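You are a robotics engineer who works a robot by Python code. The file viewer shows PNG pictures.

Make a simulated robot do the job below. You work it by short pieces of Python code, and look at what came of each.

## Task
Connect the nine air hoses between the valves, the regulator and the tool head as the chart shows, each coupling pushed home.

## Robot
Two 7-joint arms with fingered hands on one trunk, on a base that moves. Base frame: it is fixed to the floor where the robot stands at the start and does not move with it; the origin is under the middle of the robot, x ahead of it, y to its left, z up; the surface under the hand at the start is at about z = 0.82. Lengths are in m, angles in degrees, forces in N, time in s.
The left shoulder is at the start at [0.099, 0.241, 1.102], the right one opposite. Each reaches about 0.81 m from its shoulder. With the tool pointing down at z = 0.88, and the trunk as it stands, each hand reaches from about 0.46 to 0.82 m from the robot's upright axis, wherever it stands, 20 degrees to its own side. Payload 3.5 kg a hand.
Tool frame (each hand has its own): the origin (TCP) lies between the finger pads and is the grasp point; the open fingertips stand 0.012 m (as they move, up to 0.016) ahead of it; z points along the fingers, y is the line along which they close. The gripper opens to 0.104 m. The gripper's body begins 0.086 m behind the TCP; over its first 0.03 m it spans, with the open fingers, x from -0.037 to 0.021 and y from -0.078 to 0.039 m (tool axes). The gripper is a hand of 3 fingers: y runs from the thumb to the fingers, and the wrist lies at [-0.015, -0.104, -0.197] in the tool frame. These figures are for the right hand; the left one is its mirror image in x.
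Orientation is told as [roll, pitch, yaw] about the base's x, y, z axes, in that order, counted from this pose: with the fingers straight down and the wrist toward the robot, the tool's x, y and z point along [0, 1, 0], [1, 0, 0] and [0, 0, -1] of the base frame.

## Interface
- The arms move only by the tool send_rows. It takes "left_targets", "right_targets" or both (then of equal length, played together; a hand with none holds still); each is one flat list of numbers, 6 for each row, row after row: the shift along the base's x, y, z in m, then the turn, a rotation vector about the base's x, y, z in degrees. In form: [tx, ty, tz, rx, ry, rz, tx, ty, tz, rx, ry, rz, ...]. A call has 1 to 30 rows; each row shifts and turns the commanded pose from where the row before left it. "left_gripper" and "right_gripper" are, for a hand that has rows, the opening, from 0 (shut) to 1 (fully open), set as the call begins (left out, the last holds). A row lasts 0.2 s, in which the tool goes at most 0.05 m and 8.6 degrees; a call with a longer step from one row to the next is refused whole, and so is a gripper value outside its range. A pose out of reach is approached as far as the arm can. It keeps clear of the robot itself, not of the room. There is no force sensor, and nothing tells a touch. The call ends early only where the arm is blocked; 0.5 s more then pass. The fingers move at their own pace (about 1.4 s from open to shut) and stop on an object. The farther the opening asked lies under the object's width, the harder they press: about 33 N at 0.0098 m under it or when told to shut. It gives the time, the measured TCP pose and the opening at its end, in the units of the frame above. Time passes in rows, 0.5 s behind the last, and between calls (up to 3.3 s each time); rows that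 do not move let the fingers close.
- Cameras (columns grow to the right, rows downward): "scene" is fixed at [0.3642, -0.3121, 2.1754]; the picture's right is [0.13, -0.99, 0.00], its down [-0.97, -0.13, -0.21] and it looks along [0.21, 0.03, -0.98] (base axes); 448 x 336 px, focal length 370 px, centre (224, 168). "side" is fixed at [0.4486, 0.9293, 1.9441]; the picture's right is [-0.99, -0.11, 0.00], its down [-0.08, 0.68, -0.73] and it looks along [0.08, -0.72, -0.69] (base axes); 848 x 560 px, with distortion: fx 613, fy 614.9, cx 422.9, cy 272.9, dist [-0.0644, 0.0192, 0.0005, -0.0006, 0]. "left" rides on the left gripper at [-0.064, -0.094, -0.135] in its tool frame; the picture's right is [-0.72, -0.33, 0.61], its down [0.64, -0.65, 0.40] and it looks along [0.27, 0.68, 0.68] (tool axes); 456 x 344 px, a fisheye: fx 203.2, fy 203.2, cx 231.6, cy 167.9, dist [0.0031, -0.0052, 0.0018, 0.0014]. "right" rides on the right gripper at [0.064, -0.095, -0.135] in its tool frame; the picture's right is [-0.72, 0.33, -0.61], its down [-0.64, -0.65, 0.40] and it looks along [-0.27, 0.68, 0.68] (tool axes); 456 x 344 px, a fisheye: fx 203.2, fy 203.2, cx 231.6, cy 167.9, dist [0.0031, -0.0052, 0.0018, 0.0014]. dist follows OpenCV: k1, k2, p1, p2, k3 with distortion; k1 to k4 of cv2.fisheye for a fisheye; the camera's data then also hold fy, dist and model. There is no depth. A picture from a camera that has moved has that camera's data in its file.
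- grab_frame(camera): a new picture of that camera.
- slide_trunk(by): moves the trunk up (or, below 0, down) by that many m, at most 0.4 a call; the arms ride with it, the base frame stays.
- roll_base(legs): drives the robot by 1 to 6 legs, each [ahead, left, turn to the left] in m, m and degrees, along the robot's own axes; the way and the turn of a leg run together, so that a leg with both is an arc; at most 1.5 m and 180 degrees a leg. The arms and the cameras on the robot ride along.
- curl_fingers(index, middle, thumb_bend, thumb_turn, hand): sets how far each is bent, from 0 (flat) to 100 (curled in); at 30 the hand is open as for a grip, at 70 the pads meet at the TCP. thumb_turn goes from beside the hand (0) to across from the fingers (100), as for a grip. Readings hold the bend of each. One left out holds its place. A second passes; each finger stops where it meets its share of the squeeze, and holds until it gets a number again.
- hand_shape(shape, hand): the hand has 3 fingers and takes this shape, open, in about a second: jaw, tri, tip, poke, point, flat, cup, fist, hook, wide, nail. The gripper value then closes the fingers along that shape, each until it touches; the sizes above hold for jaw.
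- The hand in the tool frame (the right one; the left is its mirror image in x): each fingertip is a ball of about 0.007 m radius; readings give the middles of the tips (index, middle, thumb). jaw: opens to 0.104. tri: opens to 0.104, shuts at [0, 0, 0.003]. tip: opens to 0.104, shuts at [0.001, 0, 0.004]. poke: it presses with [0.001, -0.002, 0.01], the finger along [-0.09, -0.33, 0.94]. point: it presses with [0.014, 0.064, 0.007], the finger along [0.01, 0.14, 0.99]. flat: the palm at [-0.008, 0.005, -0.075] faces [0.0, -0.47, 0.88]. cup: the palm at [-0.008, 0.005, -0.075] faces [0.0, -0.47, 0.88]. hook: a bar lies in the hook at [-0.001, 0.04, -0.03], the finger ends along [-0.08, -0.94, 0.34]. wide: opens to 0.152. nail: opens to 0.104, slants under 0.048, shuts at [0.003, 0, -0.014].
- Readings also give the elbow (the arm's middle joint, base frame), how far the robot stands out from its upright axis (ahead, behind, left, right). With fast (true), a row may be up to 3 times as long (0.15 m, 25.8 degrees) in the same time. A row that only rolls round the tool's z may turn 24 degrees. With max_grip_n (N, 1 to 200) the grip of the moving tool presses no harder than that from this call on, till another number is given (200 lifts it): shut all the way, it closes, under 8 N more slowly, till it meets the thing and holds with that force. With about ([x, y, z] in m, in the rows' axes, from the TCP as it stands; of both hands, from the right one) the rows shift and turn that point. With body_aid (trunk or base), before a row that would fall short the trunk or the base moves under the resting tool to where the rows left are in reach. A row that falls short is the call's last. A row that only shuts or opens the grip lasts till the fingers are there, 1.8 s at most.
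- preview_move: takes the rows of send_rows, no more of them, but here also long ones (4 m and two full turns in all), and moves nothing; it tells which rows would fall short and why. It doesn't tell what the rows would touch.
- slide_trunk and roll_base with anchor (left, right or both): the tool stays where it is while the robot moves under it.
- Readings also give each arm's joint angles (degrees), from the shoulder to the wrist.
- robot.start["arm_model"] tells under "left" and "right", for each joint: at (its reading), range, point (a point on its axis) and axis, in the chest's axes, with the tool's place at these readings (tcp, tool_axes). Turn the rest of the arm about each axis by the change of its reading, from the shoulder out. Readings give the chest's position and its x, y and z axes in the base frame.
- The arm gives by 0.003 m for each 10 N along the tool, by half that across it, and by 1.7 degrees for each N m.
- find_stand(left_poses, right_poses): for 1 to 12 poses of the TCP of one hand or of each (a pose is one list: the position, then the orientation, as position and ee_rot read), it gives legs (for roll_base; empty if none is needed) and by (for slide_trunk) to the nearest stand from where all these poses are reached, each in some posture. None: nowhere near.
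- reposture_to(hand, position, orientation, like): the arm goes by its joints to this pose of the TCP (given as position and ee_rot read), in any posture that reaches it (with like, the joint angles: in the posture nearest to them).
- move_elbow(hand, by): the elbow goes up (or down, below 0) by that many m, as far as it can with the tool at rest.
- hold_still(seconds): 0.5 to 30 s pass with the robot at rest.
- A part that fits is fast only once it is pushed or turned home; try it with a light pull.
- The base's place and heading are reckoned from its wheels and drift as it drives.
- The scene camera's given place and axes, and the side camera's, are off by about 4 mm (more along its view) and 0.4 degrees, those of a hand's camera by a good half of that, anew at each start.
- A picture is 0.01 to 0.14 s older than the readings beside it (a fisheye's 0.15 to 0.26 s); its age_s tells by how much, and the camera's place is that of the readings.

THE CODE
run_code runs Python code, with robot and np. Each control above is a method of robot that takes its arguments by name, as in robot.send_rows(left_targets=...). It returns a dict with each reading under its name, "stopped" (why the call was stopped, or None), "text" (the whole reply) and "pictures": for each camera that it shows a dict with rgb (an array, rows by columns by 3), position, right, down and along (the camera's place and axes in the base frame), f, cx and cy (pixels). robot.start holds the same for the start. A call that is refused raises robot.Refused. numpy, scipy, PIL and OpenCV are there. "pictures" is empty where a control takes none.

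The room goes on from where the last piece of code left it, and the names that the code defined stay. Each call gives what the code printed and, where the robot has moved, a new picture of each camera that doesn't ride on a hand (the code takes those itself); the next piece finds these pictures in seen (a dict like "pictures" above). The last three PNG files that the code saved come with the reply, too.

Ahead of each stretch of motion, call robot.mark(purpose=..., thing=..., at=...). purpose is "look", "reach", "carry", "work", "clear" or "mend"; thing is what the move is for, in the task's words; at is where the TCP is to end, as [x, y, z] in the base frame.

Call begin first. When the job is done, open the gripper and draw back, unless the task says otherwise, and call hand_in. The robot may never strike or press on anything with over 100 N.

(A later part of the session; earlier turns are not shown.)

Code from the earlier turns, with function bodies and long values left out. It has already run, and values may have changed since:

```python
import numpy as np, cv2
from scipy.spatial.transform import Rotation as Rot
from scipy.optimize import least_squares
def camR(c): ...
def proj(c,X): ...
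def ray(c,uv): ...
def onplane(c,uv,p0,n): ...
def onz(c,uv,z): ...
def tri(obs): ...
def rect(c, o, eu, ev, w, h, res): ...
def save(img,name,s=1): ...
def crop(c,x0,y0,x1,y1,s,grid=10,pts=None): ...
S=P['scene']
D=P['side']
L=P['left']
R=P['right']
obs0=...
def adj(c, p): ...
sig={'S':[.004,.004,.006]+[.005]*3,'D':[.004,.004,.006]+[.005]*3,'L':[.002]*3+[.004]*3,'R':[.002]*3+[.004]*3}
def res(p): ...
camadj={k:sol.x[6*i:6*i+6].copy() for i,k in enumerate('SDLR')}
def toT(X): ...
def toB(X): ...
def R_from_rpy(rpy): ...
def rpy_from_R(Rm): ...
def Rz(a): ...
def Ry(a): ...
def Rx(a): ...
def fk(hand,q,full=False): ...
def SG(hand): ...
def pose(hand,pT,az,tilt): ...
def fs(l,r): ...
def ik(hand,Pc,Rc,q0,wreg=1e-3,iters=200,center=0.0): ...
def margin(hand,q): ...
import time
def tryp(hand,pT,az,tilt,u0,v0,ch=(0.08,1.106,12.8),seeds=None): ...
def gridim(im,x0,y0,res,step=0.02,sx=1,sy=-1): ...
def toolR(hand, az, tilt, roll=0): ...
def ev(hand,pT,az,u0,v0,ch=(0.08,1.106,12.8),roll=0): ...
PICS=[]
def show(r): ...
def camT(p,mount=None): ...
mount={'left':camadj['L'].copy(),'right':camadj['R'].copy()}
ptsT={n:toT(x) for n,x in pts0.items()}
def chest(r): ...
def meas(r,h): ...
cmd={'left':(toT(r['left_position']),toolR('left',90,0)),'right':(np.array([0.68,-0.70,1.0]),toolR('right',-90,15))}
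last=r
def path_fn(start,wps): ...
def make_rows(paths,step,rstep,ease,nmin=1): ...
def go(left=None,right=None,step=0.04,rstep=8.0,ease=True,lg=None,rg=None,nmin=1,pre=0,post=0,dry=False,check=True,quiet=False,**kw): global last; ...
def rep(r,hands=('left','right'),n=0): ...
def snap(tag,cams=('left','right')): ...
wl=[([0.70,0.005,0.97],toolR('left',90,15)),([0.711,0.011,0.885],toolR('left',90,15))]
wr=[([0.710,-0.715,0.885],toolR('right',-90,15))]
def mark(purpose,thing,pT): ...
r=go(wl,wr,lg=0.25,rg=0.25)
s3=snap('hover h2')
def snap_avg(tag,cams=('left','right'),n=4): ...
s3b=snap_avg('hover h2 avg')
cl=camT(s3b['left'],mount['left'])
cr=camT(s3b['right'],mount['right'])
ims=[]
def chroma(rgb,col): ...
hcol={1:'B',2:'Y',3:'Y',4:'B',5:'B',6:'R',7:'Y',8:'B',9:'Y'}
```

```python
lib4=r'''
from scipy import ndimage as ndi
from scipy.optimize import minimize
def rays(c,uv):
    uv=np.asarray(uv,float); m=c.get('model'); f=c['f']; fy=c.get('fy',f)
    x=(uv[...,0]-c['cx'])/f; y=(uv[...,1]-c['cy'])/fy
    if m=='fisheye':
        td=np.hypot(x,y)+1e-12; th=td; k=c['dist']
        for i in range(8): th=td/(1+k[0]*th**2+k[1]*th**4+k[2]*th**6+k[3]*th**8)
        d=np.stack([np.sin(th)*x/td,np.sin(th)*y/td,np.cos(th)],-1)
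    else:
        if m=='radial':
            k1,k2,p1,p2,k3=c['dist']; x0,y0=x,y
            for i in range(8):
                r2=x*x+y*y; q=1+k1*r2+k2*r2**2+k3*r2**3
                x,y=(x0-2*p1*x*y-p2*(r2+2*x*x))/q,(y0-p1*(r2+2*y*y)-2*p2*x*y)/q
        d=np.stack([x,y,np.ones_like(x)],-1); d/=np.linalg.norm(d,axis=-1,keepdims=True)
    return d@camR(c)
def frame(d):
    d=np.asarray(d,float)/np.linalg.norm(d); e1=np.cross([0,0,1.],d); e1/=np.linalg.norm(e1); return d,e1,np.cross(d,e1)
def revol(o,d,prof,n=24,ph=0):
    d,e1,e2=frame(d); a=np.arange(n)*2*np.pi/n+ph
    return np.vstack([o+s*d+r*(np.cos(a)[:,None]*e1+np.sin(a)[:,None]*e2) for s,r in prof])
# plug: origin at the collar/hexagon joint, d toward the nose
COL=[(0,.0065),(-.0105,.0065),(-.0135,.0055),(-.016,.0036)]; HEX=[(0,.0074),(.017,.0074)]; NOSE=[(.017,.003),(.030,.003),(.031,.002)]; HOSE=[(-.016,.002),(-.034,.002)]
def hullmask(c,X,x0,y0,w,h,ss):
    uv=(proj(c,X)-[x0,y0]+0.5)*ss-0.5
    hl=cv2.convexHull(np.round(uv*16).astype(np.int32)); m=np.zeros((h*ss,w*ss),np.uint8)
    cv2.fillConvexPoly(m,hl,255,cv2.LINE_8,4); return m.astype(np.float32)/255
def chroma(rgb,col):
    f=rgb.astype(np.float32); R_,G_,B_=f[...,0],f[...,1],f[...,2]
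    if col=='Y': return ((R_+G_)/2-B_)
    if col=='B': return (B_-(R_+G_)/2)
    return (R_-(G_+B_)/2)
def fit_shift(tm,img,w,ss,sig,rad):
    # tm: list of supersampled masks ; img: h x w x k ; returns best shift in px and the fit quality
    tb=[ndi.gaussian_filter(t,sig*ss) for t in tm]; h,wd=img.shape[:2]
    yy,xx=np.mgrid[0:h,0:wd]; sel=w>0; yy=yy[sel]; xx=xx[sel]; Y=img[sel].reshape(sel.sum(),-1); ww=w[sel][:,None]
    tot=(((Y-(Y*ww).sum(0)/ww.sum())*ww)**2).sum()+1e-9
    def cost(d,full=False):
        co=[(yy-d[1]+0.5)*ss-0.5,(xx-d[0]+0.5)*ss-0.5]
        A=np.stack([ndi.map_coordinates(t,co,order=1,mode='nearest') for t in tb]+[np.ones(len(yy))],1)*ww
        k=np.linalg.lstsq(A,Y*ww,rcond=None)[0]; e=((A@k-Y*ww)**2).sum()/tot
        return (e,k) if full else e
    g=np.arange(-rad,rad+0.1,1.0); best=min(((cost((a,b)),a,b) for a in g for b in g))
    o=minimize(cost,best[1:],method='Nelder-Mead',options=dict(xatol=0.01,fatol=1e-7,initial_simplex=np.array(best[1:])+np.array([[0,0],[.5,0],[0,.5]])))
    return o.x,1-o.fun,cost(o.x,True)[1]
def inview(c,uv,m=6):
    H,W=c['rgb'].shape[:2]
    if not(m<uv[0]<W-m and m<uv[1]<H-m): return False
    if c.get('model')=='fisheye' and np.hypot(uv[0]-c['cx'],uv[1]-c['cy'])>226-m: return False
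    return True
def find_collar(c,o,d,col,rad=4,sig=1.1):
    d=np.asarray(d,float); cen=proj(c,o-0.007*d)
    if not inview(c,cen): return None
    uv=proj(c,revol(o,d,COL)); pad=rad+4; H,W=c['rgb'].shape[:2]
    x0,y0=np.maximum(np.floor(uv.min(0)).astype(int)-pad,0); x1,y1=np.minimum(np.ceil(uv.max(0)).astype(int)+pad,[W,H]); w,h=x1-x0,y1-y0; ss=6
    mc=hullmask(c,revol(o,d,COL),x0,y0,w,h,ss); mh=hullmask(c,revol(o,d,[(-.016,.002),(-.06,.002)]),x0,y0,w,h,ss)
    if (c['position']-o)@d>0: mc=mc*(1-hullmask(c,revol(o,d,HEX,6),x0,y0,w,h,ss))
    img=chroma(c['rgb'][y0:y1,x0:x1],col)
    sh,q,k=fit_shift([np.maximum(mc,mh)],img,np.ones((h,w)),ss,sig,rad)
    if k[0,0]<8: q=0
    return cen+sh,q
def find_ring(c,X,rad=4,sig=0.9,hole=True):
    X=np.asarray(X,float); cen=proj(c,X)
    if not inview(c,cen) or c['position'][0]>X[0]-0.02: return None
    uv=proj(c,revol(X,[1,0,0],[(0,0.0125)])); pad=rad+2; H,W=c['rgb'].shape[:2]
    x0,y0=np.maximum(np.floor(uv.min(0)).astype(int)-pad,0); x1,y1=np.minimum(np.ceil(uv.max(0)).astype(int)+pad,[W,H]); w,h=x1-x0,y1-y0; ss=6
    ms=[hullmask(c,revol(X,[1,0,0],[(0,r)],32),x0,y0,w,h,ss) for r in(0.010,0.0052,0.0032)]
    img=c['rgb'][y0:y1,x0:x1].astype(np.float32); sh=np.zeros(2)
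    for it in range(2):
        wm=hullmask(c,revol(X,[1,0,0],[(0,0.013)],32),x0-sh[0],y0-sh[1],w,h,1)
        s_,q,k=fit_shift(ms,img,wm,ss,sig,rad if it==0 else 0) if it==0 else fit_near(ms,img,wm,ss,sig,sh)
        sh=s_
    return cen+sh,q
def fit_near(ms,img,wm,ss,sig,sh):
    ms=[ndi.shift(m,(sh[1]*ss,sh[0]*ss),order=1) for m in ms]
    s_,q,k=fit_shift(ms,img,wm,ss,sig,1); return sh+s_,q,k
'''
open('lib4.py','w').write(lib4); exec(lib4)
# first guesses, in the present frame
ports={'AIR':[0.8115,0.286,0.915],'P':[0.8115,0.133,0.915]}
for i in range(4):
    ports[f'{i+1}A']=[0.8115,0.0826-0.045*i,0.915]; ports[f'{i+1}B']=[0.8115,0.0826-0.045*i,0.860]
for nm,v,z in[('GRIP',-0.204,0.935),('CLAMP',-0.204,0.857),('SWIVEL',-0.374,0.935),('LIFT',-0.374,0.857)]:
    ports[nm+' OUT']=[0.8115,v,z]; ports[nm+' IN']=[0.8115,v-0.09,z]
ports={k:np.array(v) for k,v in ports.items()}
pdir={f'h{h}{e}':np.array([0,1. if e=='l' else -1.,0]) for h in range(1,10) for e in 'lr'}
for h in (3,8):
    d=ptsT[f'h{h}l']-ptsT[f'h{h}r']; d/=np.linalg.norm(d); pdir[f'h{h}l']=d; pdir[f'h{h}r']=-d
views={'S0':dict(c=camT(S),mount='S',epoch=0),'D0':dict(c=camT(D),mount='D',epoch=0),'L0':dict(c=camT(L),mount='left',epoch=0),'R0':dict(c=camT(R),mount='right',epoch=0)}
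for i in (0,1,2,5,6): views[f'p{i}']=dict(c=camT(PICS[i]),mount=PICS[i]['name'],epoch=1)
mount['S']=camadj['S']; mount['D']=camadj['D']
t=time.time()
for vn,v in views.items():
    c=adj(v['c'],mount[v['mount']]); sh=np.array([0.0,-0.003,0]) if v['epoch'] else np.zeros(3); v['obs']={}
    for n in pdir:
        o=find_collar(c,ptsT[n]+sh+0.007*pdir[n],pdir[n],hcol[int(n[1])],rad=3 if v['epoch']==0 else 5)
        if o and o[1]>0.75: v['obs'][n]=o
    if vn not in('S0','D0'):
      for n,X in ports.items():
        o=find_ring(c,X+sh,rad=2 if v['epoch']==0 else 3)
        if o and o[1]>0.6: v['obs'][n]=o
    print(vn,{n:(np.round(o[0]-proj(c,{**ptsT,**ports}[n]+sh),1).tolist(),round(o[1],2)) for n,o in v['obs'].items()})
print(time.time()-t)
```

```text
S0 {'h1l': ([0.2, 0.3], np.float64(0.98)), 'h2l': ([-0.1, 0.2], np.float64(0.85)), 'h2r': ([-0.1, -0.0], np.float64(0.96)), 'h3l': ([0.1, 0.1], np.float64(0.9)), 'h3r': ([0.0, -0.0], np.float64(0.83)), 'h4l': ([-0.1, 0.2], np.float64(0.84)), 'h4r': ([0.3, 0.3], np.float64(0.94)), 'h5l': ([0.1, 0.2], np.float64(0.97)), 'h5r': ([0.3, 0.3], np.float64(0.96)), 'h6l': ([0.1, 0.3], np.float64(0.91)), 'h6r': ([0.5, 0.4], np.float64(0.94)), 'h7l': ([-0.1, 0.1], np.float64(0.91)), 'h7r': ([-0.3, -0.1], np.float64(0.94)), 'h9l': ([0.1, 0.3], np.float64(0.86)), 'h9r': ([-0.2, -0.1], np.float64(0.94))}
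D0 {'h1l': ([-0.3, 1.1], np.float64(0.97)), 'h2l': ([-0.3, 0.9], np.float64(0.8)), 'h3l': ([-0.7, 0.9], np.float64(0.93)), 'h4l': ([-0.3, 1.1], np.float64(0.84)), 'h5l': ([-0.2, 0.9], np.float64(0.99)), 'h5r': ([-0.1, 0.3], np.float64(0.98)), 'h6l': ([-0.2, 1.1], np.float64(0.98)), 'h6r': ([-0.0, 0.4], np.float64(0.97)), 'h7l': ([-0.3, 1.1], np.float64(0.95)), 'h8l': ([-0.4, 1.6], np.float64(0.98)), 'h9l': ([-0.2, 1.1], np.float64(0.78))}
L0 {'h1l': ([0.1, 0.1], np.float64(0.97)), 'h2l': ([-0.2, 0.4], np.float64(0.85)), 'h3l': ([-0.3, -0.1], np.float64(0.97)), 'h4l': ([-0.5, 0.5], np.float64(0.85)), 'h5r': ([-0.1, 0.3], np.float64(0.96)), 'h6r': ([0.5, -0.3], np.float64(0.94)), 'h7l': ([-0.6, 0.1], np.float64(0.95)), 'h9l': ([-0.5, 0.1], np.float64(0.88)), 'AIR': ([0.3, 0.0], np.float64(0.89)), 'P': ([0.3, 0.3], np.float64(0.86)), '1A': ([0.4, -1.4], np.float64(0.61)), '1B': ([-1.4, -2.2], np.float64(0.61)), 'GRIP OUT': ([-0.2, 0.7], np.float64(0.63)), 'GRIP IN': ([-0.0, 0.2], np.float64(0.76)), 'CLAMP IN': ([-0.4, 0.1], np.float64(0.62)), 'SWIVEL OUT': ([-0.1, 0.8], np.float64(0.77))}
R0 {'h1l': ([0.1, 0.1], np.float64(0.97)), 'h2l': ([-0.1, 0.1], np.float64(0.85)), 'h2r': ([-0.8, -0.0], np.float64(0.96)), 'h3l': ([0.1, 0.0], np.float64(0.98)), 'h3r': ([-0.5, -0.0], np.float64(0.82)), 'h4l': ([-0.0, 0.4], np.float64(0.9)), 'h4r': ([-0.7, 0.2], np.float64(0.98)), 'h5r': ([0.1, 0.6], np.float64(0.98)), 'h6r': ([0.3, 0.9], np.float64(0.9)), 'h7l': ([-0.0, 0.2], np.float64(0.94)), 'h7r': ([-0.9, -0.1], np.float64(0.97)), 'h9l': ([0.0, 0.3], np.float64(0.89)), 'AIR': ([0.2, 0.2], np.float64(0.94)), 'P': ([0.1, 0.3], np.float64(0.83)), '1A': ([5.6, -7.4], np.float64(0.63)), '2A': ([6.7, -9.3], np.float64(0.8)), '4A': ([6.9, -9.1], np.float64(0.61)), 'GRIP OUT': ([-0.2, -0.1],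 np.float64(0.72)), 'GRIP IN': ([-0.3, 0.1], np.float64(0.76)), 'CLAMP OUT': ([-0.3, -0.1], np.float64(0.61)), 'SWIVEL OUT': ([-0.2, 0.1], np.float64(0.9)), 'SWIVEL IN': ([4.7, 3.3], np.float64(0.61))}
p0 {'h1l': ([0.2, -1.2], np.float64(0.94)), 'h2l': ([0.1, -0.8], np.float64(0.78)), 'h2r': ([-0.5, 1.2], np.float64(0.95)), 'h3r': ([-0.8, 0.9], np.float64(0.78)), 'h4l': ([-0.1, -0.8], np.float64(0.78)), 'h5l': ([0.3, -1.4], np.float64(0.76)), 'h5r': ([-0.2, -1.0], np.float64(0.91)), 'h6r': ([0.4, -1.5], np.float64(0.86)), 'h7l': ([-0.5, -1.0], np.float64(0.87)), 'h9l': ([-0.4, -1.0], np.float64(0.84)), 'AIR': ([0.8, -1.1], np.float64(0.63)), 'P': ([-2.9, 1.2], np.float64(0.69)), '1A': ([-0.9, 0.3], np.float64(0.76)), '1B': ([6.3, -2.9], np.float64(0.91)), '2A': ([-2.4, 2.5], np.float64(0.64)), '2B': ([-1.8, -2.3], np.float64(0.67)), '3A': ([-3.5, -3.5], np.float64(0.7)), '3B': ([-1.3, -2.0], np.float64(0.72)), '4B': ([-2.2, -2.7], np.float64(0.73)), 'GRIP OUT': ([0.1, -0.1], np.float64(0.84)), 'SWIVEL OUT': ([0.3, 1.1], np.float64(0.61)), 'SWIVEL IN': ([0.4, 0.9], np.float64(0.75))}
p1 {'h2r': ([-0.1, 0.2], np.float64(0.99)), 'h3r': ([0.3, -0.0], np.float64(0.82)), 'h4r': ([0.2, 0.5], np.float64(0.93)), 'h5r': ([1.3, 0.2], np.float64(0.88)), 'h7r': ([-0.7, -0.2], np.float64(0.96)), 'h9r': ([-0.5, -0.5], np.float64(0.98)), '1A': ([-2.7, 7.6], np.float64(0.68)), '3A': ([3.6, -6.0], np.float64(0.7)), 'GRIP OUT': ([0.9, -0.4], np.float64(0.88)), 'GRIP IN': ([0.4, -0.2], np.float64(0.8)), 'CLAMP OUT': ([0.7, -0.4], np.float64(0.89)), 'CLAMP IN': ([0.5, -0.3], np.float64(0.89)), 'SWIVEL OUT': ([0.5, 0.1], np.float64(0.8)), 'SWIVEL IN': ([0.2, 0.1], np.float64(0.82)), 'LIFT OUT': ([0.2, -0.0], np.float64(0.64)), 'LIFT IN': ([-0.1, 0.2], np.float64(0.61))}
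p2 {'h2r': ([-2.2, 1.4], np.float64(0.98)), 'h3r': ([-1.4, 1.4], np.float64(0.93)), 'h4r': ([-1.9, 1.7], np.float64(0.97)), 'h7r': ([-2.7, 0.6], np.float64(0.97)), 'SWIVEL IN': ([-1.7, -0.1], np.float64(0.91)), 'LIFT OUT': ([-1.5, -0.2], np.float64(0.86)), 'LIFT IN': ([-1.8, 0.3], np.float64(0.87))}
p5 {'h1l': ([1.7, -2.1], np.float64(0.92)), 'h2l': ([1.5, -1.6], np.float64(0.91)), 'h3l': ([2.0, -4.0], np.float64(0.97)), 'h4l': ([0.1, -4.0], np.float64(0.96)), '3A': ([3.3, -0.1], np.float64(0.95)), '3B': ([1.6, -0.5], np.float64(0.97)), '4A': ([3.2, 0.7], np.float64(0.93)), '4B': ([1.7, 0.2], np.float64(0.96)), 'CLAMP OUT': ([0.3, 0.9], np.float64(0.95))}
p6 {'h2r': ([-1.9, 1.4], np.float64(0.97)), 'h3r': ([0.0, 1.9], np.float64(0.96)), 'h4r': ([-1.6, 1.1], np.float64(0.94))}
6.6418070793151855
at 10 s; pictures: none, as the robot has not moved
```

```python
for vn,k in [('S0','S'),('D0','D'),('L0','L'),('R0','R')]:
    v=views[vn]
    for n in list(v['obs']):
        if n in ports and (n[0] in '1234' or v['obs'][n][1]<0.7): del v['obs'][n]
    for n,o in obs0.items():
        if k in o and (n.startswith('led') or n in ports) and n not in v['obs']: v['obs'][n]=(np.array(o[k])+0.1,0.7)
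for vn in('p0','p1'):
    v=views[vn]
    for n in list(v['obs']):
        if n in ports and (n[0] in '1234P' or v['obs'][n][1]<0.7): del v['obs'][n]
views['p0']['obs'].update({'led4':(np.array([239.9,186.6]),.7),'led3':(np.array([227.7,196.7]),.7),'4B':(np.array([267.4,207.2]),.6),'3B':(np.array([256.2,215.6]),.6)})
views['p1']['obs'].update({'led4':(np.array([90.2,28.6]),.7),'led3':(np.array([83.2,22.4]),.7),'led2':(np.array([76.3,16.9]),.7),'4B':(np.array([76,64]),.6),'3B':(np.array([69.6,57.4]),.6)})
# layout parameters
lay0=dict(uf=0.8115,slope=0,v1=0.0796,pitch=0.045,zA=0.915,zB=0.860,vP=0.130,vAIR=0.283,vc1=-0.207,dio=0.09,vc3=-0.377,zU=0.935,zL=0.857,zc=0.8296)
def layout(Ld):
    o={'AIR':(Ld['vAIR'],Ld['zA']),'P':(Ld['vP'],Ld['zA'])}
    for i in range(4): o[f'{i+1}A']=(Ld['v1']-Ld['pitch']*i,Ld['zA']); o[f'{i+1}B']=(Ld['v1']-Ld['pitch']*i,Ld['zB'])
    for nm,v,z in[('GRIP','vc1','zU'),('CLAMP','vc1','zL'),('SWIVEL','vc3','zU'),('LIFT','vc3','zL')]:
        o[nm+' OUT']=(Ld[v],Ld[z]); o[nm+' IN']=(Ld[v]-Ld['dio'],Ld[z])
    return {k:np.array([Ld['uf']+Ld['slope']*(v+0.15),v,z]) for k,(v,z) in o.items()}
def movecam(c,dp,rv,about):
    c=dict(c); Q=Rot.from_rotvec(rv).as_matrix(); c['position']=about+Q@(c['position']-about)+dp
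    for k in('right','down','along'): c[k]=Q@c[k]
    return c
def run_ba(views,free0,verbose=True):
    vns=list(views); lk=list(lay0); fn=list(free0); hv=[v for v in vns if views[v]['mount'] in('left','right')]; mk=['S','D','left','right']
    def unpack(p):
        i=0; M={k:p[6*j:6*j+6] for j,k in enumerate(mk)}; i=24
        dr=p[i:i+3]; i+=3; Ld=dict(zip(lk,p[i:i+len(lk)])); i+=len(lk)
        X=dict(zip(fn,p[i:i+3*len(fn)].reshape(-1,3))); i+=3*len(fn)
        E=dict(zip(hv,p[i:].reshape(-1,6))); return M,dr,Ld,X,E
    def cam(vn,M,dr,E):
        v=views[vn]; c=adj(v['c'],M[v['mount']])
        if vn in E: c=movecam(c,E[vn][:3],E[vn][3:],c['position']+0.16*c['along'])
        if v['epoch']==0: c=movecam(c,np.array([dr[0],dr[1],0]),np.array([0,0,dr[2]]),np.array([0.135,-0.17,0]))
        return c
    def res(p):
        M,dr,Ld,X,E=unpack(p); A={**X,**layout(Ld)}; r=[]
        for vn in vns:
            ob=views[vn]['obs']; ns=[n for n in ob if n in A]
            if not ns: continue
            c=cam(vn,M,dr,E); w=np.array([1/0.2 if ob[n][1]>0.88 else 1/0.35 for n in ns])[:,None]
            r.append(((proj(c,np.array([A[n] for n in ns]))-np.array([ob[n][0] for n in ns]))*w).ravel())
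        r.append(np.array([(X[n][2]-Ld['zc'])/0.0003 for n in fn if n[0]=='h']))
        r+= [M['S']/sig['S'],M['D']/sig['D'],M['left']/sig['L'],M['right']/sig['R'],dr/[0.006,0.006,0.006]]
        r+= [e/([0.0005]*3+[0.0018]*3) for e in E.values()]
        r.append((p[27:27+len(lk)]-np.array(list(lay0.values())))/0.02); r.append(np.concatenate([(X[n]-free0[n])/0.03 for n in fn]))
        return np.concatenate(r)
    p0=np.r_[np.concatenate([mount[k] for k in mk]),np.zeros(3),list(lay0.values()),np.concatenate([free0[n] for n in fn]),np.zeros(6*len(hv))]
    sol=least_squares(res,p0,loss='soft_l1',x_scale=0.001,max_nfev=30)
    M,dr,Ld,X,E=unpack(sol.x); sd=np.sqrt(np.diag(np.linalg.inv(sol.jac.T@sol.jac))); Ms,drs,Ls,Xs,Es=unpack(sd)
    if verbose:
        print('rms',np.sqrt(np.mean(sol.fun**2)))
        for k in mk: print(k,M[k]*1000,'+-',np.round(Ms[k]*1000,1))
        print('drift',dr*1000); print({k:(round(float(v),4),round(float(Ls[k])*1000,1)) for k,v in Ld.items()})
        for vn in hv: print(vn,np.round(E[vn]*1000,1),end='; ')
        print()
    cams_={vn:cam(vn,M,dr,E) for vn in vns}
    return M,dr,Ld,X,E,cams_
free0={n:ptsT[n]+[0,-0.003,0] for n in list(pdir)+['led1','led2','led3','led4']}
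t=time.time(); M,dr,lay,XC,E,camsBA=run_ba(views,free0); print(time.time()-t)
for n in XC: print(n,XC[n],end=' ')
A={**XC,**layout(lay)}
print()
for vn in views: print(vn,{n:np.round(proj(camsBA[vn],A[n])-o[0],1).tolist() for n,o in views[vn]['obs'].items() if np.abs(proj(camsBA[vn],A[n])-o[0]).max()>0.45})
```

```text
rms 0.4061942929993586
S [ 0.2119 -0.3671  5.8518  3.2616 -4.7717 -3.2257] +- [2.7 3.3 2.  2.6 1.9 2.2]
D [-0.824   1.0818 -3.6572 -3.2706  4.5045  1.9593] +- [3.2 3.1 2.8 2.  2.1 2.3]
left [-1.2998  0.7164 -3.6482 -4.1682  2.0502  4.6406] +- [1.4 1.5 1.8 2.  2.  2. ]
right [ 0.0404 -0.0924  1.2537 -0.35    1.0176  2.8378] +- [1.3 1.5 1.7 1.9 1.9 1.9]
drift [ 1.6337 -0.6383 -4.6904]
{'uf': (0.8114, 1.8), 'slope': (0.0092, 2.3), 'v1': (0.0787, 1.5), 'pitch': (0.0449, 0.2), 'zA': (0.9123, 1.6), 'zB': (0.8582, 1.6), 'vP': (0.1291, 1.6), 'vAIR': (0.2825, 1.6), 'vc1': (-0.2073, 1.3), 'dio': (0.09, 0.5), 'vc3': (-0.3771, 1.3), 'zU': (0.9347, 1.6), 'zL': (0.8569, 1.6), 'zc': (0.8254, 1.6)}
L0 [ 0.   0.  -0.2  0.7  0.6  0.2]; R0 [-0.  -0.1  0.1  0.3 -0.  -0.3]; p0 [-0.   0.1  0.  -1.2  0.2  0.2]; p1 [-0.5  0.2 -0.1  0.9  1.7  0.1]; p2 [ 1.2 -0.4  0.  -1.3 -3.6  0.2]; p5 [-0.1 -0.2  0.2  0.5  0.4 -0.7]; p6 [-0.   0.2 -0.   0.2  0.2 -0.1]; 
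6.676113128662109
h1l [0.7438 0.3699 0.8255] h1r [ 0.7372 -0.343   0.8254] h2l [0.7128 0.0038 0.8254] h2r [ 0.7071 -0.7103  0.8254] h3l [0.6671 0.0964 0.8254] h3r [ 0.639  -0.6176  0.8254] h4l [ 0.6186 -0.0149  0.8254] h4r [ 0.6126 -0.7295  0.8254] h5l [0.5712 0.4867 0.8255] h5r [ 0.5651 -0.2295  0.8255] h6l [0.531  0.4628 0.8254] h6r [0.5286 0.0676 0.8254] h7l [ 0.5171 -0.0326  0.8254] h7r [ 0.512  -0.7469  0.8255] h8l [0.468  0.3994 0.8254] h8r [ 0.4877 -0.3153  0.8254] h9l [0.456  0.0146 0.8254] h9r [ 0.4498 -0.7     0.8254] led1 [0.843  0.0783 0.9896] led2 [0.8426 0.0331 0.9899] led3 [ 0.8426 -0.0117  0.9897] led4 [ 0.8422 -0.057   0.9897] 
S0 {'P': [0.1, 0.8]}
D0 {}
L0 {}
R0 {}
p0 {'4B': [0.2, 0.6]}
p1 {}
p2 {}
p5 {}
p6 {}
at 10 s; pictures: none, as the robot has not moved
```

```python
for k in M: mount[k]=M[k].copy()
ports=layout(lay)
def toolcam(p):
    # the hand camera in its tool frame
    h=p['name']; P_,R_=meas(p['read'],h); c=camT(p,mount[h]); c=dict(c)
    c['position']=R_.T@(c['position']-P_)
    for k in('right','down','along'): c[k]=R_.T@c[k]
    return c
def ballpts(c,X,r,n=24):
    d=X-c['position']; return proj(c,revol(X,d,[(0,r)],n))
def dots(o,x0,y0,s,uv,col=(0,255,0)):
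    for p in np.asarray(uv).reshape(-1,2): cv2.circle(o,(int(round((p[0]-x0)*s)),int(round((p[1]-y0)*s))),1,col,-1)
    return o
ims=[]
for p,x0 in[(PICS[5],195),(PICS[6],185)]:
    c=toolcam(p); print(c['position'],camR(c)); o=crop(p,x0,165,x0+75,250,10,5)
    for X in p['read'][p['name']+'_fingertips']: dots(o,x0,165,10,ballpts(c,np.array(X),0.007))
    ims.append(o)
ims2=[]
for p,x0,y0 in[(PICS[0],195,140),(PICS[1],220,140)]:
    p=dict(p); p['read']=None
    c=dict(toolcam(PICS[5 if p['name']=='left' else 6])); o=crop(p,x0-10,y0,x0+65,y0+45,10,5)
    for X in robot.start[p['name']+'_fingertips']: dots(o,x0-10,y0,10,ballpts(c,np.array(X),0.007))
    x1=235 if p['name']=='left' else 160
    o2=crop(p,x1,245,x1+75,295,10,5)
    for X in robot.start[p['name']+'_fingertips']: dots(o2,x1,245,10,ballpts(c,np.array(X),0.007))
    ims2.append(np.vstack([o,o2]))
save(np.hstack(ims),'a.png'); save(np.hstack(ims2),'b.png')
```

```text
[-0.0663 -0.0987 -0.1376] [[-0.7164 -0.3306  0.6143]
 [ 0.644  -0.6519  0.4003]
 [ 0.2682  0.6825  0.68  ]]
[ 0.0629 -0.0928 -0.1324] [[-0.721   0.3228 -0.6132]
 [-0.6381 -0.6545  0.4057]
 [-0.2704  0.6837  0.6778]]
at 10 s; pictures: a.png, b.png
```

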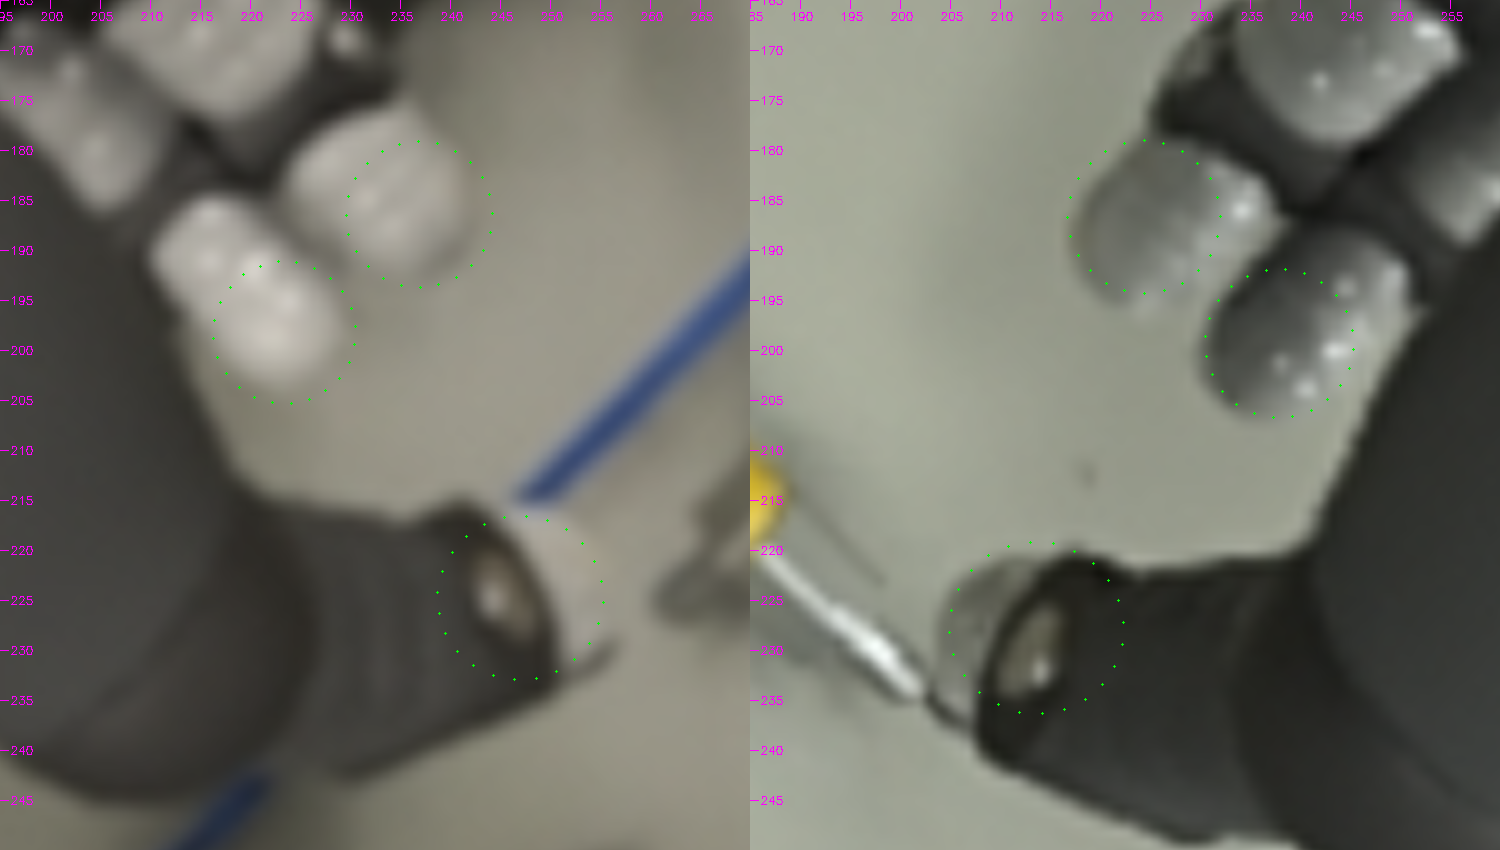

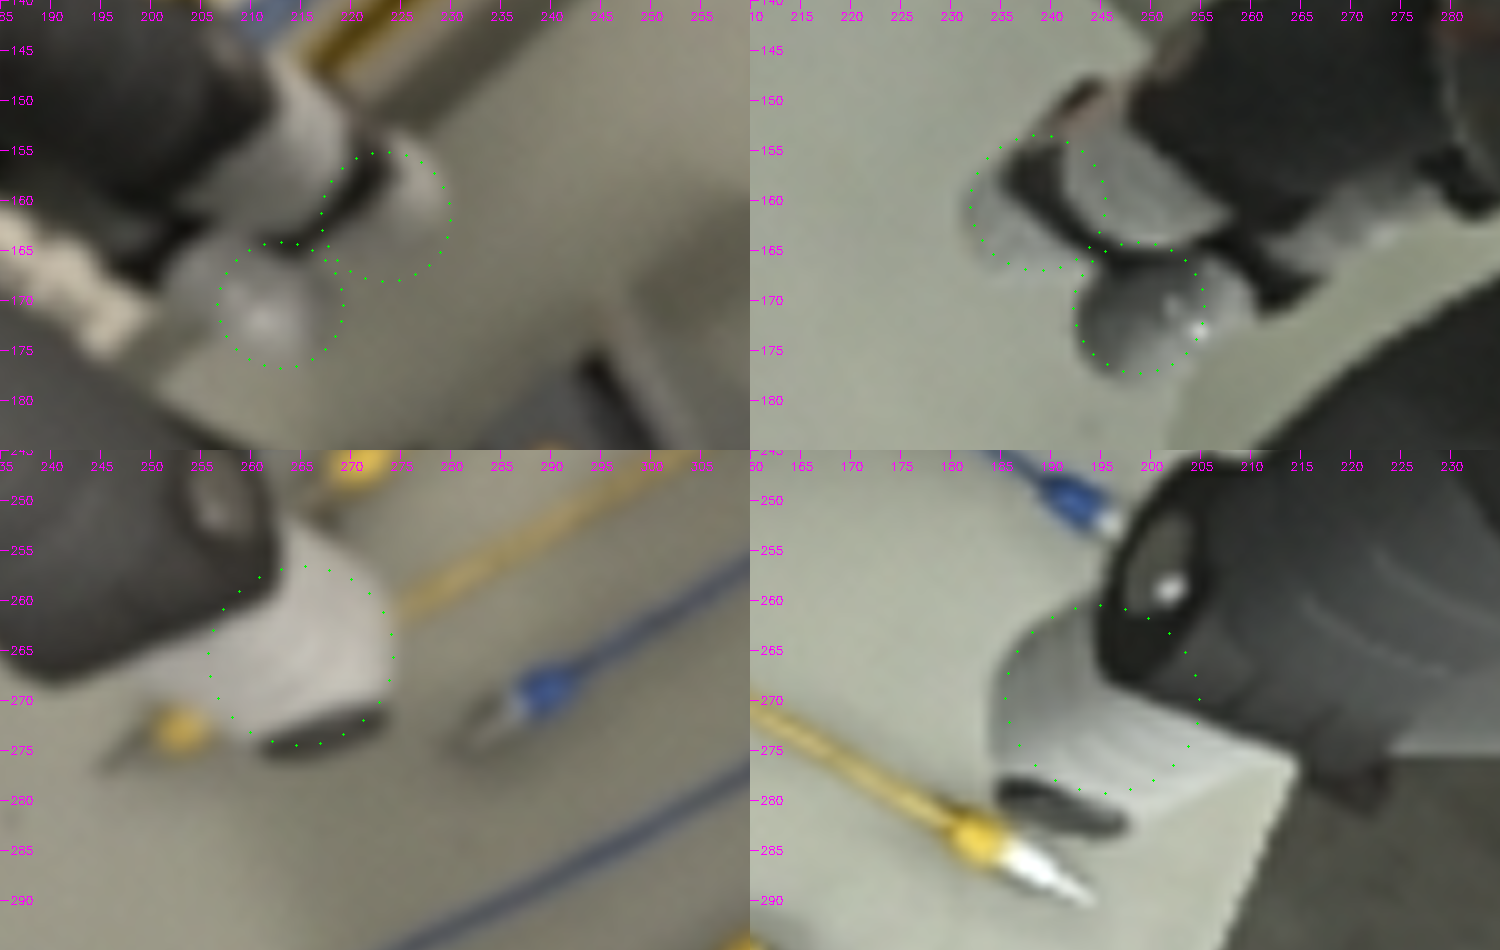

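```python
TILT=12; GROLL=4
def Rg(h,az): return toolR(h,az,TILT,GROLL)
# take the steady offset between commanded and measured into the commanded pose
def resync(hands=('left','right'),k=1.0):
    for h in hands:
        p,Rm=meas(last,h); cmd[h]=(cmd[h][0]+k*(p-cmd[h][0]),cmd[h][1])
resync(k=0.8)
zt=lay['zc']-0.0065
gl=XC['h2l']+0.0035*pdir['h2l']; gr=XC['h2r']+0.0035*pdir['h2r']
gl[2]=gr[2]=zt+0.0130
r=go([(gl,Rg('left',90))],[(gr,Rg('right',-90))],step=0.018)
s4=snap_avg('down h2')
def overlay(p,x0,y0,w,h,s,plugs=(),tips=True,c=None):
    c=c or camT(p,mount[p['name']]); o=crop(p,x0,y0,x0+w,y0+h,s,5 if s>6 else 10)
    for o_,d_ in plugs:
        for prof in(COL,HEX,NOSE):
            hl=cv2.convexHull(np.round((proj(c,revol(o_,d_,prof))-[x0,y0])*s).astype(np.int32)); cv2.polylines(o,[hl],True,(255,0,0),1)
    if tips:
        hd=p['name']; P_,R_=meas(p['read'],hd)
        for X in p['read'][hd+'_fingertips']: dots(o,x0,y0,s,ballpts(c,P_+R_@np.array(X),0.007))
    return o
save(np.hstack([overlay(s4['left'],195,165,80,85,10,[(XC['h2l']+0.007*pdir['h2l'],pdir['h2l'])]),overlay(s4['right'],185,165,80,85,10,[(XC['h2r']+0.007*pdir['h2r'],pdir['h2r'])])]),'a.png')
save(np.hstack([s4['left']['rgb'],s4['right']['rgb']]),'b.png',2)
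```

```text
t=10.8 n=3 left pos [0.7121 0.0044 0.8347] err_mm [-0.7 -2.8  2.8] rot_err [0.3 0.3 0. ] gap 0.0257 bend [60.0, 60.0, 60.0, 100.0] q [103, 37, -106, 110, 41, -78, 81]
t=10.8 n=3 right pos [ 0.7063 -0.7161  0.8345] err_mm [-0.8 -2.3  2.6] rot_err [ 0.2 -0.1 -0.3] gap 0.026 bend [60.0, 60.0, 60.0, 100.0] q [59, 77, -52, 88, 60, -46, 15]
at 11 s; pictures: scene, side, a.png, b.png
```

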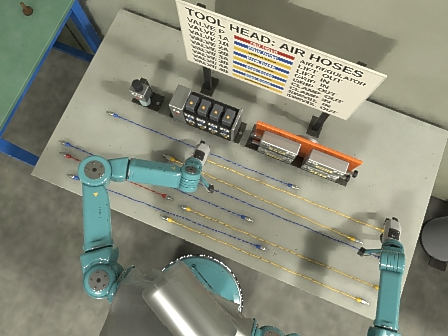

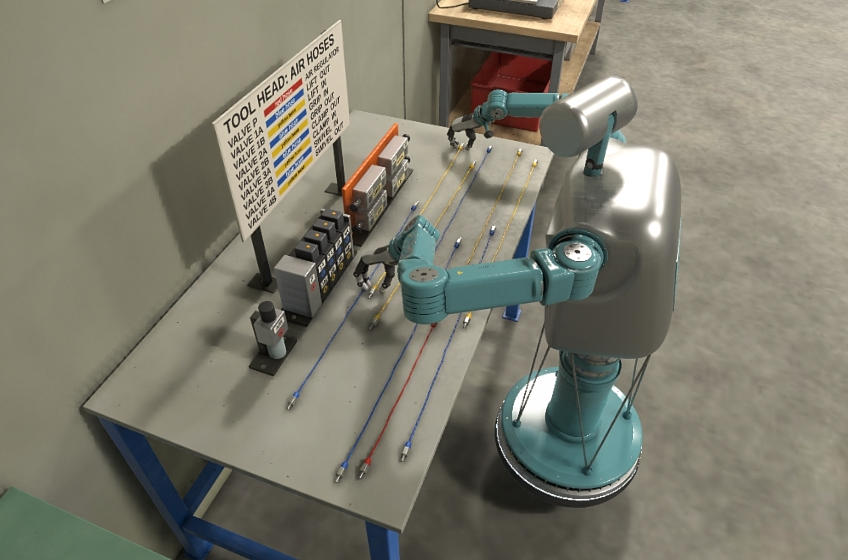

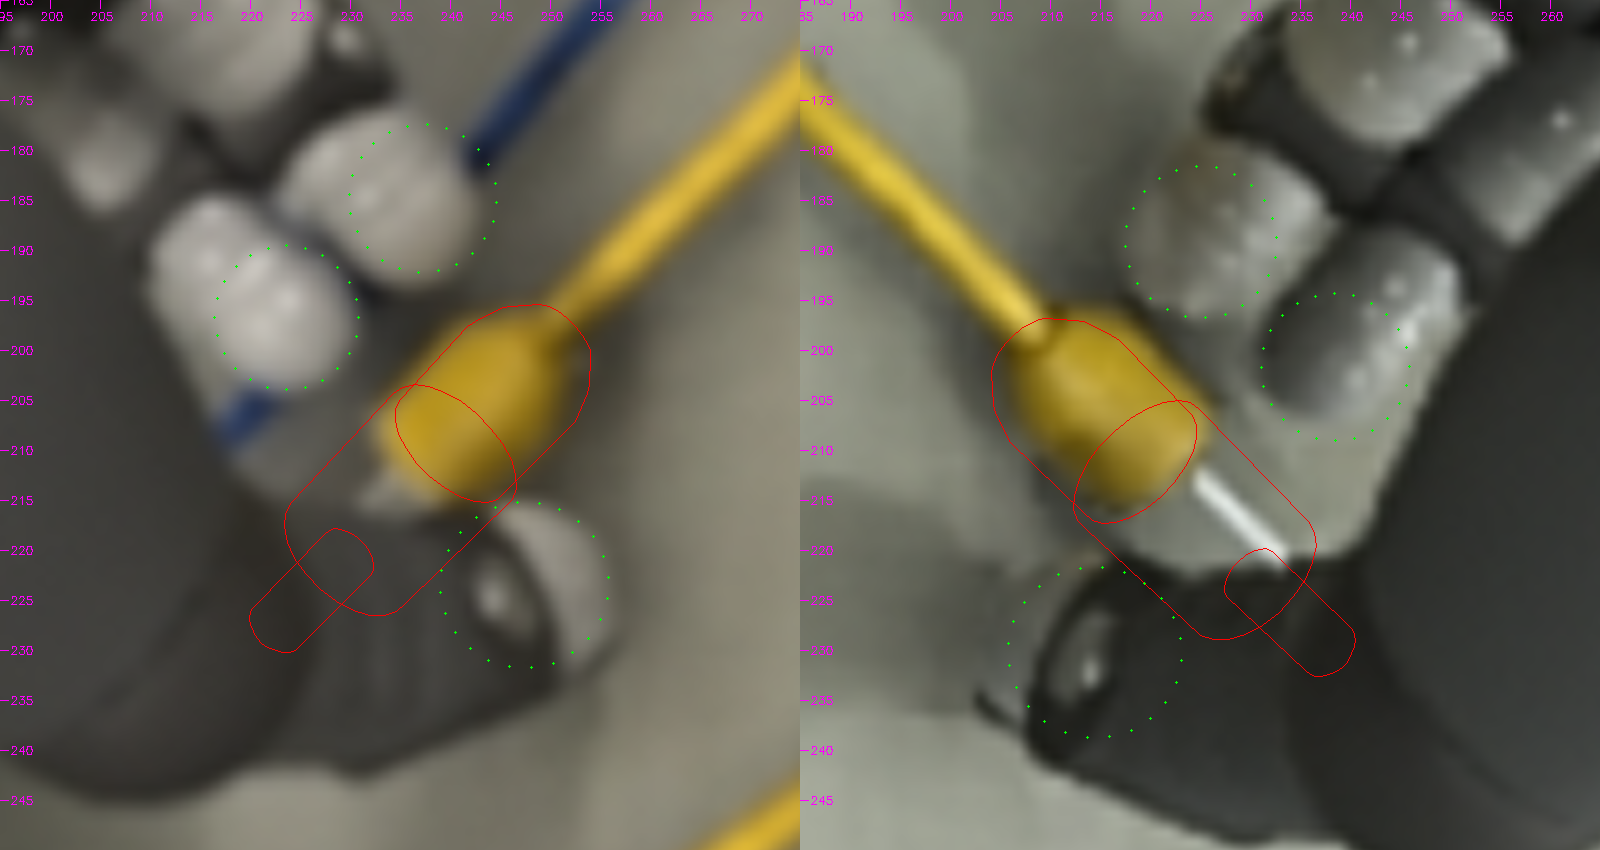

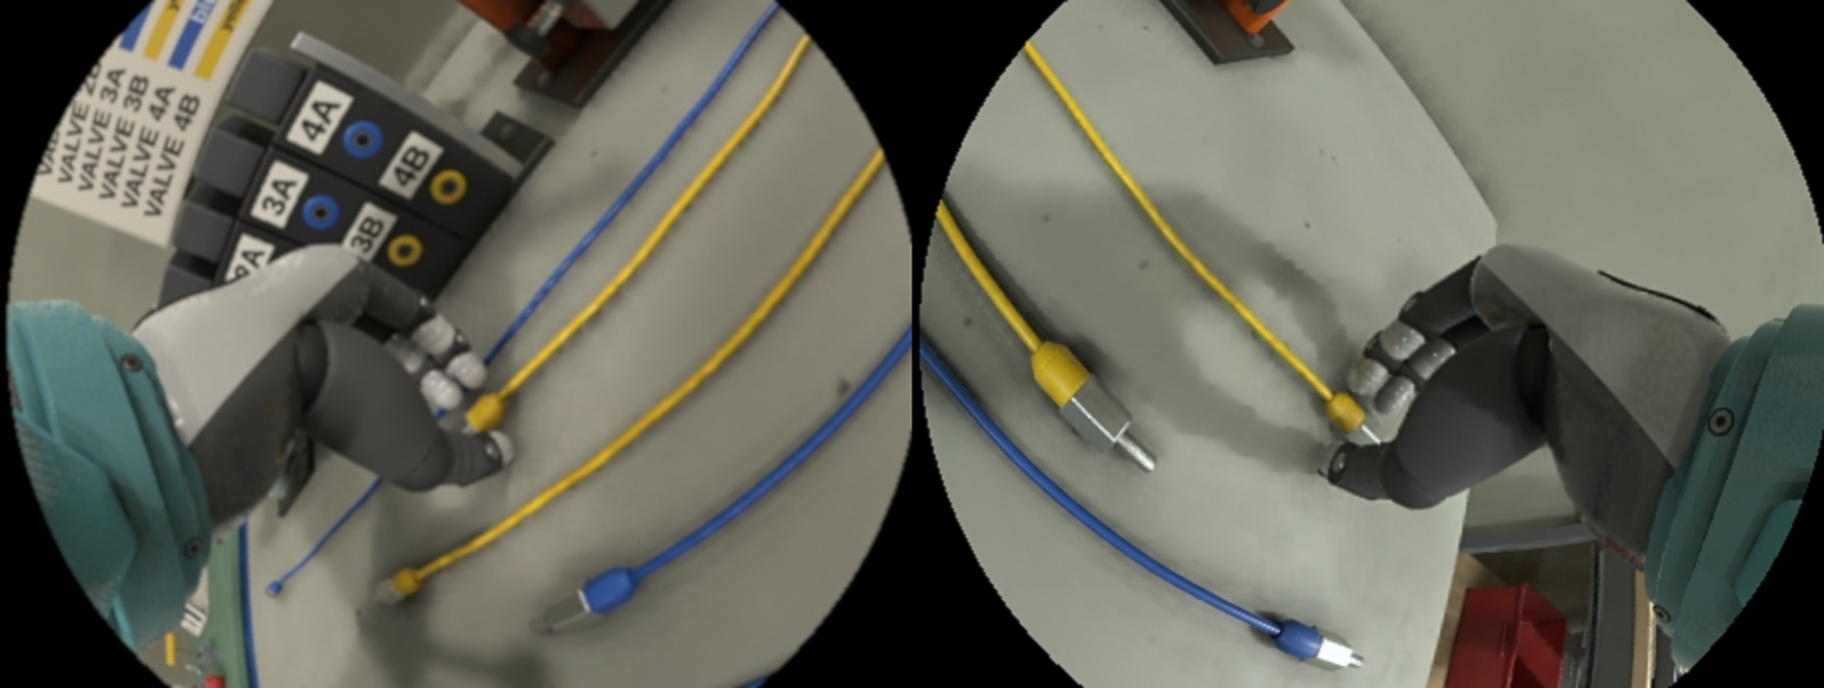

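```python
NOM={}
for h,p in[('left',L),('right',R)]:
    P_,R_=meas(robot.start,h); c=camT(p); NOM[h]=(R_.T@(c['position']-P_),camR(c)@R_); print(h,NOM[h])
def tcp_of(p):
    c=camT(p); t_,Rn=NOM[p['name']]; R_=camR(c).T@Rn; return c['position']-R_@t_,R_
for p in PICS:
    P_,R_=tcp_of(p); s=''
    if 'cmd' in p:
        s=(np.round((P_-p['cmd'][p['name']][0])*1000,1),np.round(np.degrees(Rot.from_matrix(R_@p['cmd'][p['name']][1].T).as_rotvec()),2),np.round((P_-meas(p['read'],p['name'])[0])*1000,1))
    print(p['id'],p['name'],p['tag'],P_,s)
def addview(p,cols=(),rings=(),qc=0.88,qr=0.85,rad=4):
    v=dict(c=camT(p),mount=p['name'],epoch=1,obs={}); c=adj(v['c'],mount[p['name']])
    for n in cols:
        o=find_collar(c,XC[n]+0.007*pdir[n],pdir[n],hcol[int(n[1])],rad=rad)
        if o and o[1]>qc: v['obs'][n]=o
    for n in rings:
        o=find_ring(c,ports[n],rad=3)
        if o and o[1]>qr: v['obs'][n]=o
    views[f"p{p['id']}"]=v
    print(p['id'],{n:(np.round(o[0]-proj(c,{**XC,**ports}[n]),1).tolist(),round(o[1],2)) for n,o in v['obs'].items()})
addview(s4['left'],['h1l','h2l','h3l','h4l'],['3A','4A','3B','4B'])
addview(s4['right'],['h2r','h3r','h4r'],rad=6)
M,dr,lay,XC,E,camsBA=run_ba(views,XC)
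```

```text
left (array([-0.0651, -0.095 , -0.1345]), array([[-0.7201, -0.3277,  0.6116],
       [ 0.6409, -0.6521,  0.4051],
       [ 0.266 ,  0.6837,  0.6796]]))
right (array([ 0.0649, -0.0941, -0.1335]), array([[-0.7185,  0.3261, -0.6143],
       [-0.6414, -0.6523,  0.4039],
       [-0.269 ,  0.6842,  0.6779]]))
0 left after roll [ 0.6081 -0.1572  1.259 ] 
1 right after roll [ 0.5286 -0.5834  1.2172] 
2 right right repostured [ 0.6805 -0.7011  1.0001] (array([ 0.5, -1.1,  0.1]), array([ 0.1 , -0.18, -0.02]), array([-1.2, -1. ,  1. ]))
3 left hover h2 [0.7127 0.0115 0.8836] (array([ 1.7,  0.5, -1.4]), array([ 0.1 , -0.06,  0.04]), array([-0.7, -1.5,  0.1]))
4 right hover h2 [ 0.7102 -0.715   0.8846] (array([ 0.2,  0. , -0.4]), array([ 0.14, -0.2 , -0.07]), array([ 0.2, -1.8,  0.1]))
5 left hover h2 avg [0.7127 0.0115 0.8836] (array([ 1.7,  0.5, -1.4]), array([ 0.1 , -0.06,  0.04]), array([-0.7, -1.5,  0.1]))
6 right hover h2 avg [ 0.7102 -0.715   0.8846] (array([ 0.2,  0. , -0.4]), array([ 0.14, -0.2 , -0.07]), array([ 0.2, -1.8,  0.1]))
7 left down h2 [0.7118 0.0051 0.8333] (array([-1. , -2.1,  1.4]), array([0.42, 0.01, 0.14]), array([-0.3,  0.7, -1.4]))
8 right down h2 [ 0.7072 -0.7155  0.8353] (array([ 0.1, -1.7,  3.4]), array([ 0.2 , -0.13, -0.26]), array([0.9, 0.6, 0.8]))
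7 {'h2l': ([-2.0, 0.6], np.float64(0.94)), 'h3l': ([-1.2, 0.3], np.float64(0.96)), 'h4l': ([-2.4, 1.2], np.float64(0.96)), '3A': ([-1.4, 0.7], np.float64(0.92)), '4A': ([-1.5, 0.7], np.float64(0.91)), '3B': ([-1.4, 0.6], np.float64(0.97)), '4B': ([-1.4, 0.6], np.float64(0.96))}
8 {'h2r': ([1.5, -1.7], np.float64(0.95)), 'h3r': ([0.7, -1.9], np.float64(0.97)), 'h4r': ([1.5, -0.6], np.float64(0.94))}
rms 0.440662211353267
S [ 0.5913  0.0202  6.375   3.2143 -5.2322 -3.2501] +- [2.7 3.3 1.9 2.6 1.9 2.1]
D [-0.5932  0.6628 -2.7782 -3.0804  4.7603  1.7682] +- [3.2 3.  2.7 1.9 2.  2.2]
left [-0.9506  0.6045 -4.4212 -4.3973  1.4078  4.4757] +- [1.4 1.4 1.7 1.9 1.9 1.8]
right [-0.0069  0.1295  0.7106  0.2282  0.929   3.081 ] +- [1.3 1.5 1.5 1.8 1.8 1.9]
drift [ 1.8165 -1.0021 -4.2691]
{'uf': (0.8107, 1.7), 'slope': (0.0088, 2.3), 'v1': (0.0785, 1.4), 'pitch': (0.0449, 0.2), 'zA': (0.9133, 1.5), 'zB': (0.8593, 1.5), 'vP': (0.1288, 1.5), 'vAIR': (0.282, 1.6), 'vc1': (-0.2073, 1.3), 'dio': (0.0899, 0.5), 'vc3': (-0.3769, 1.3), 'zU': (0.9355, 1.5), 'zL': (0.8579, 1.5), 'zc': (0.8266, 1.5)}
L0 [-0.   0.1 -0.1  0.8  0.7  0.1]; R0 [ 0.  -0.1  0.1  0.  -0.1 -0.3]; p0 [-0.   0.2  0.  -1.1  0.1  0.2]; p1 [-0.3  0.2 -0.2  0.7  1.4  0.4]; p2 [ 1.4 -0.3  0.2 -0.9 -3.8  0.4]; p5 [-0.1  0.2  0.8  0.4  0.3 -0.6]; p6 [0.2 0.4 0.3 0.2 0.1 0.1]; p7 [ 0.  -1.  -0.3  0.1  0.1  0.1]; p8 [-0.4 -0.2 -1.1  0.2  0.1 -0.6];
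at 11 s; pictures: none, as the robot has not moved
```

```python
for h,t_ in[('left',[-0.0642,-0.0943,-0.1350]),('right',[0.0641,-0.0946,-0.1347])]:
    Rs=[camR(camT(p))@meas(p['read'],h)[1] for p in PICS[2:] if p['name']==h]+[NOM[h][1]]
    NOM[h]=(np.array(t_),Rot.from_matrix(np.array(Rs)).mean().as_matrix())
for k in M: mount[k]=M[k].copy()
ports=layout(lay)
def toolcam_of(h):
    t_,Rn=NOM[h]; c={k:v for k,v in PICS[3 if h=='left' else 4].items() if k in('f','fy','cx','cy','dist','model')}
    c.update(position=t_,right=Rn[0],down=Rn[1],along=Rn[2]); return adj(c,mount[h])
def tcp_from_cam(c,h):
    tc=toolcam_of(h); R_=camR(c).T@camR(tc); return c['position']-R_@tc['position'],R_
for h,vn,n in[('left','p7','h2l'),('right','p8','h2r')]:
    P_,R_=tcp_from_cam(camsBA[vn],h); print(h,P_,'cmd',cmd[h][0],'collar-TCP',(XC[n]-P_)*1000)
    tc=toolcam_of(h); print([proj(tc,X).round(1) for X in last[h+'_fingertips']])
```

```text
left [0.7108 0.0032 0.8319] cmd [0.7128 0.0073 0.8319] collar-TCP [ 1.35    0.3413 -5.2526]
[array([239.4, 186.2]), array([225.9, 198. ]), array([249.9, 224.7])]
right [ 0.7074 -0.7151  0.8329] cmd [ 0.7071 -0.7138  0.8319] collar-TCP [-0.6448  5.5488 -6.2778]
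[array([224.5, 187.1]), array([237.8, 199.6]), array([213.9, 227.6])]
at 11 s; pictures: none, as the robot has not moved
```

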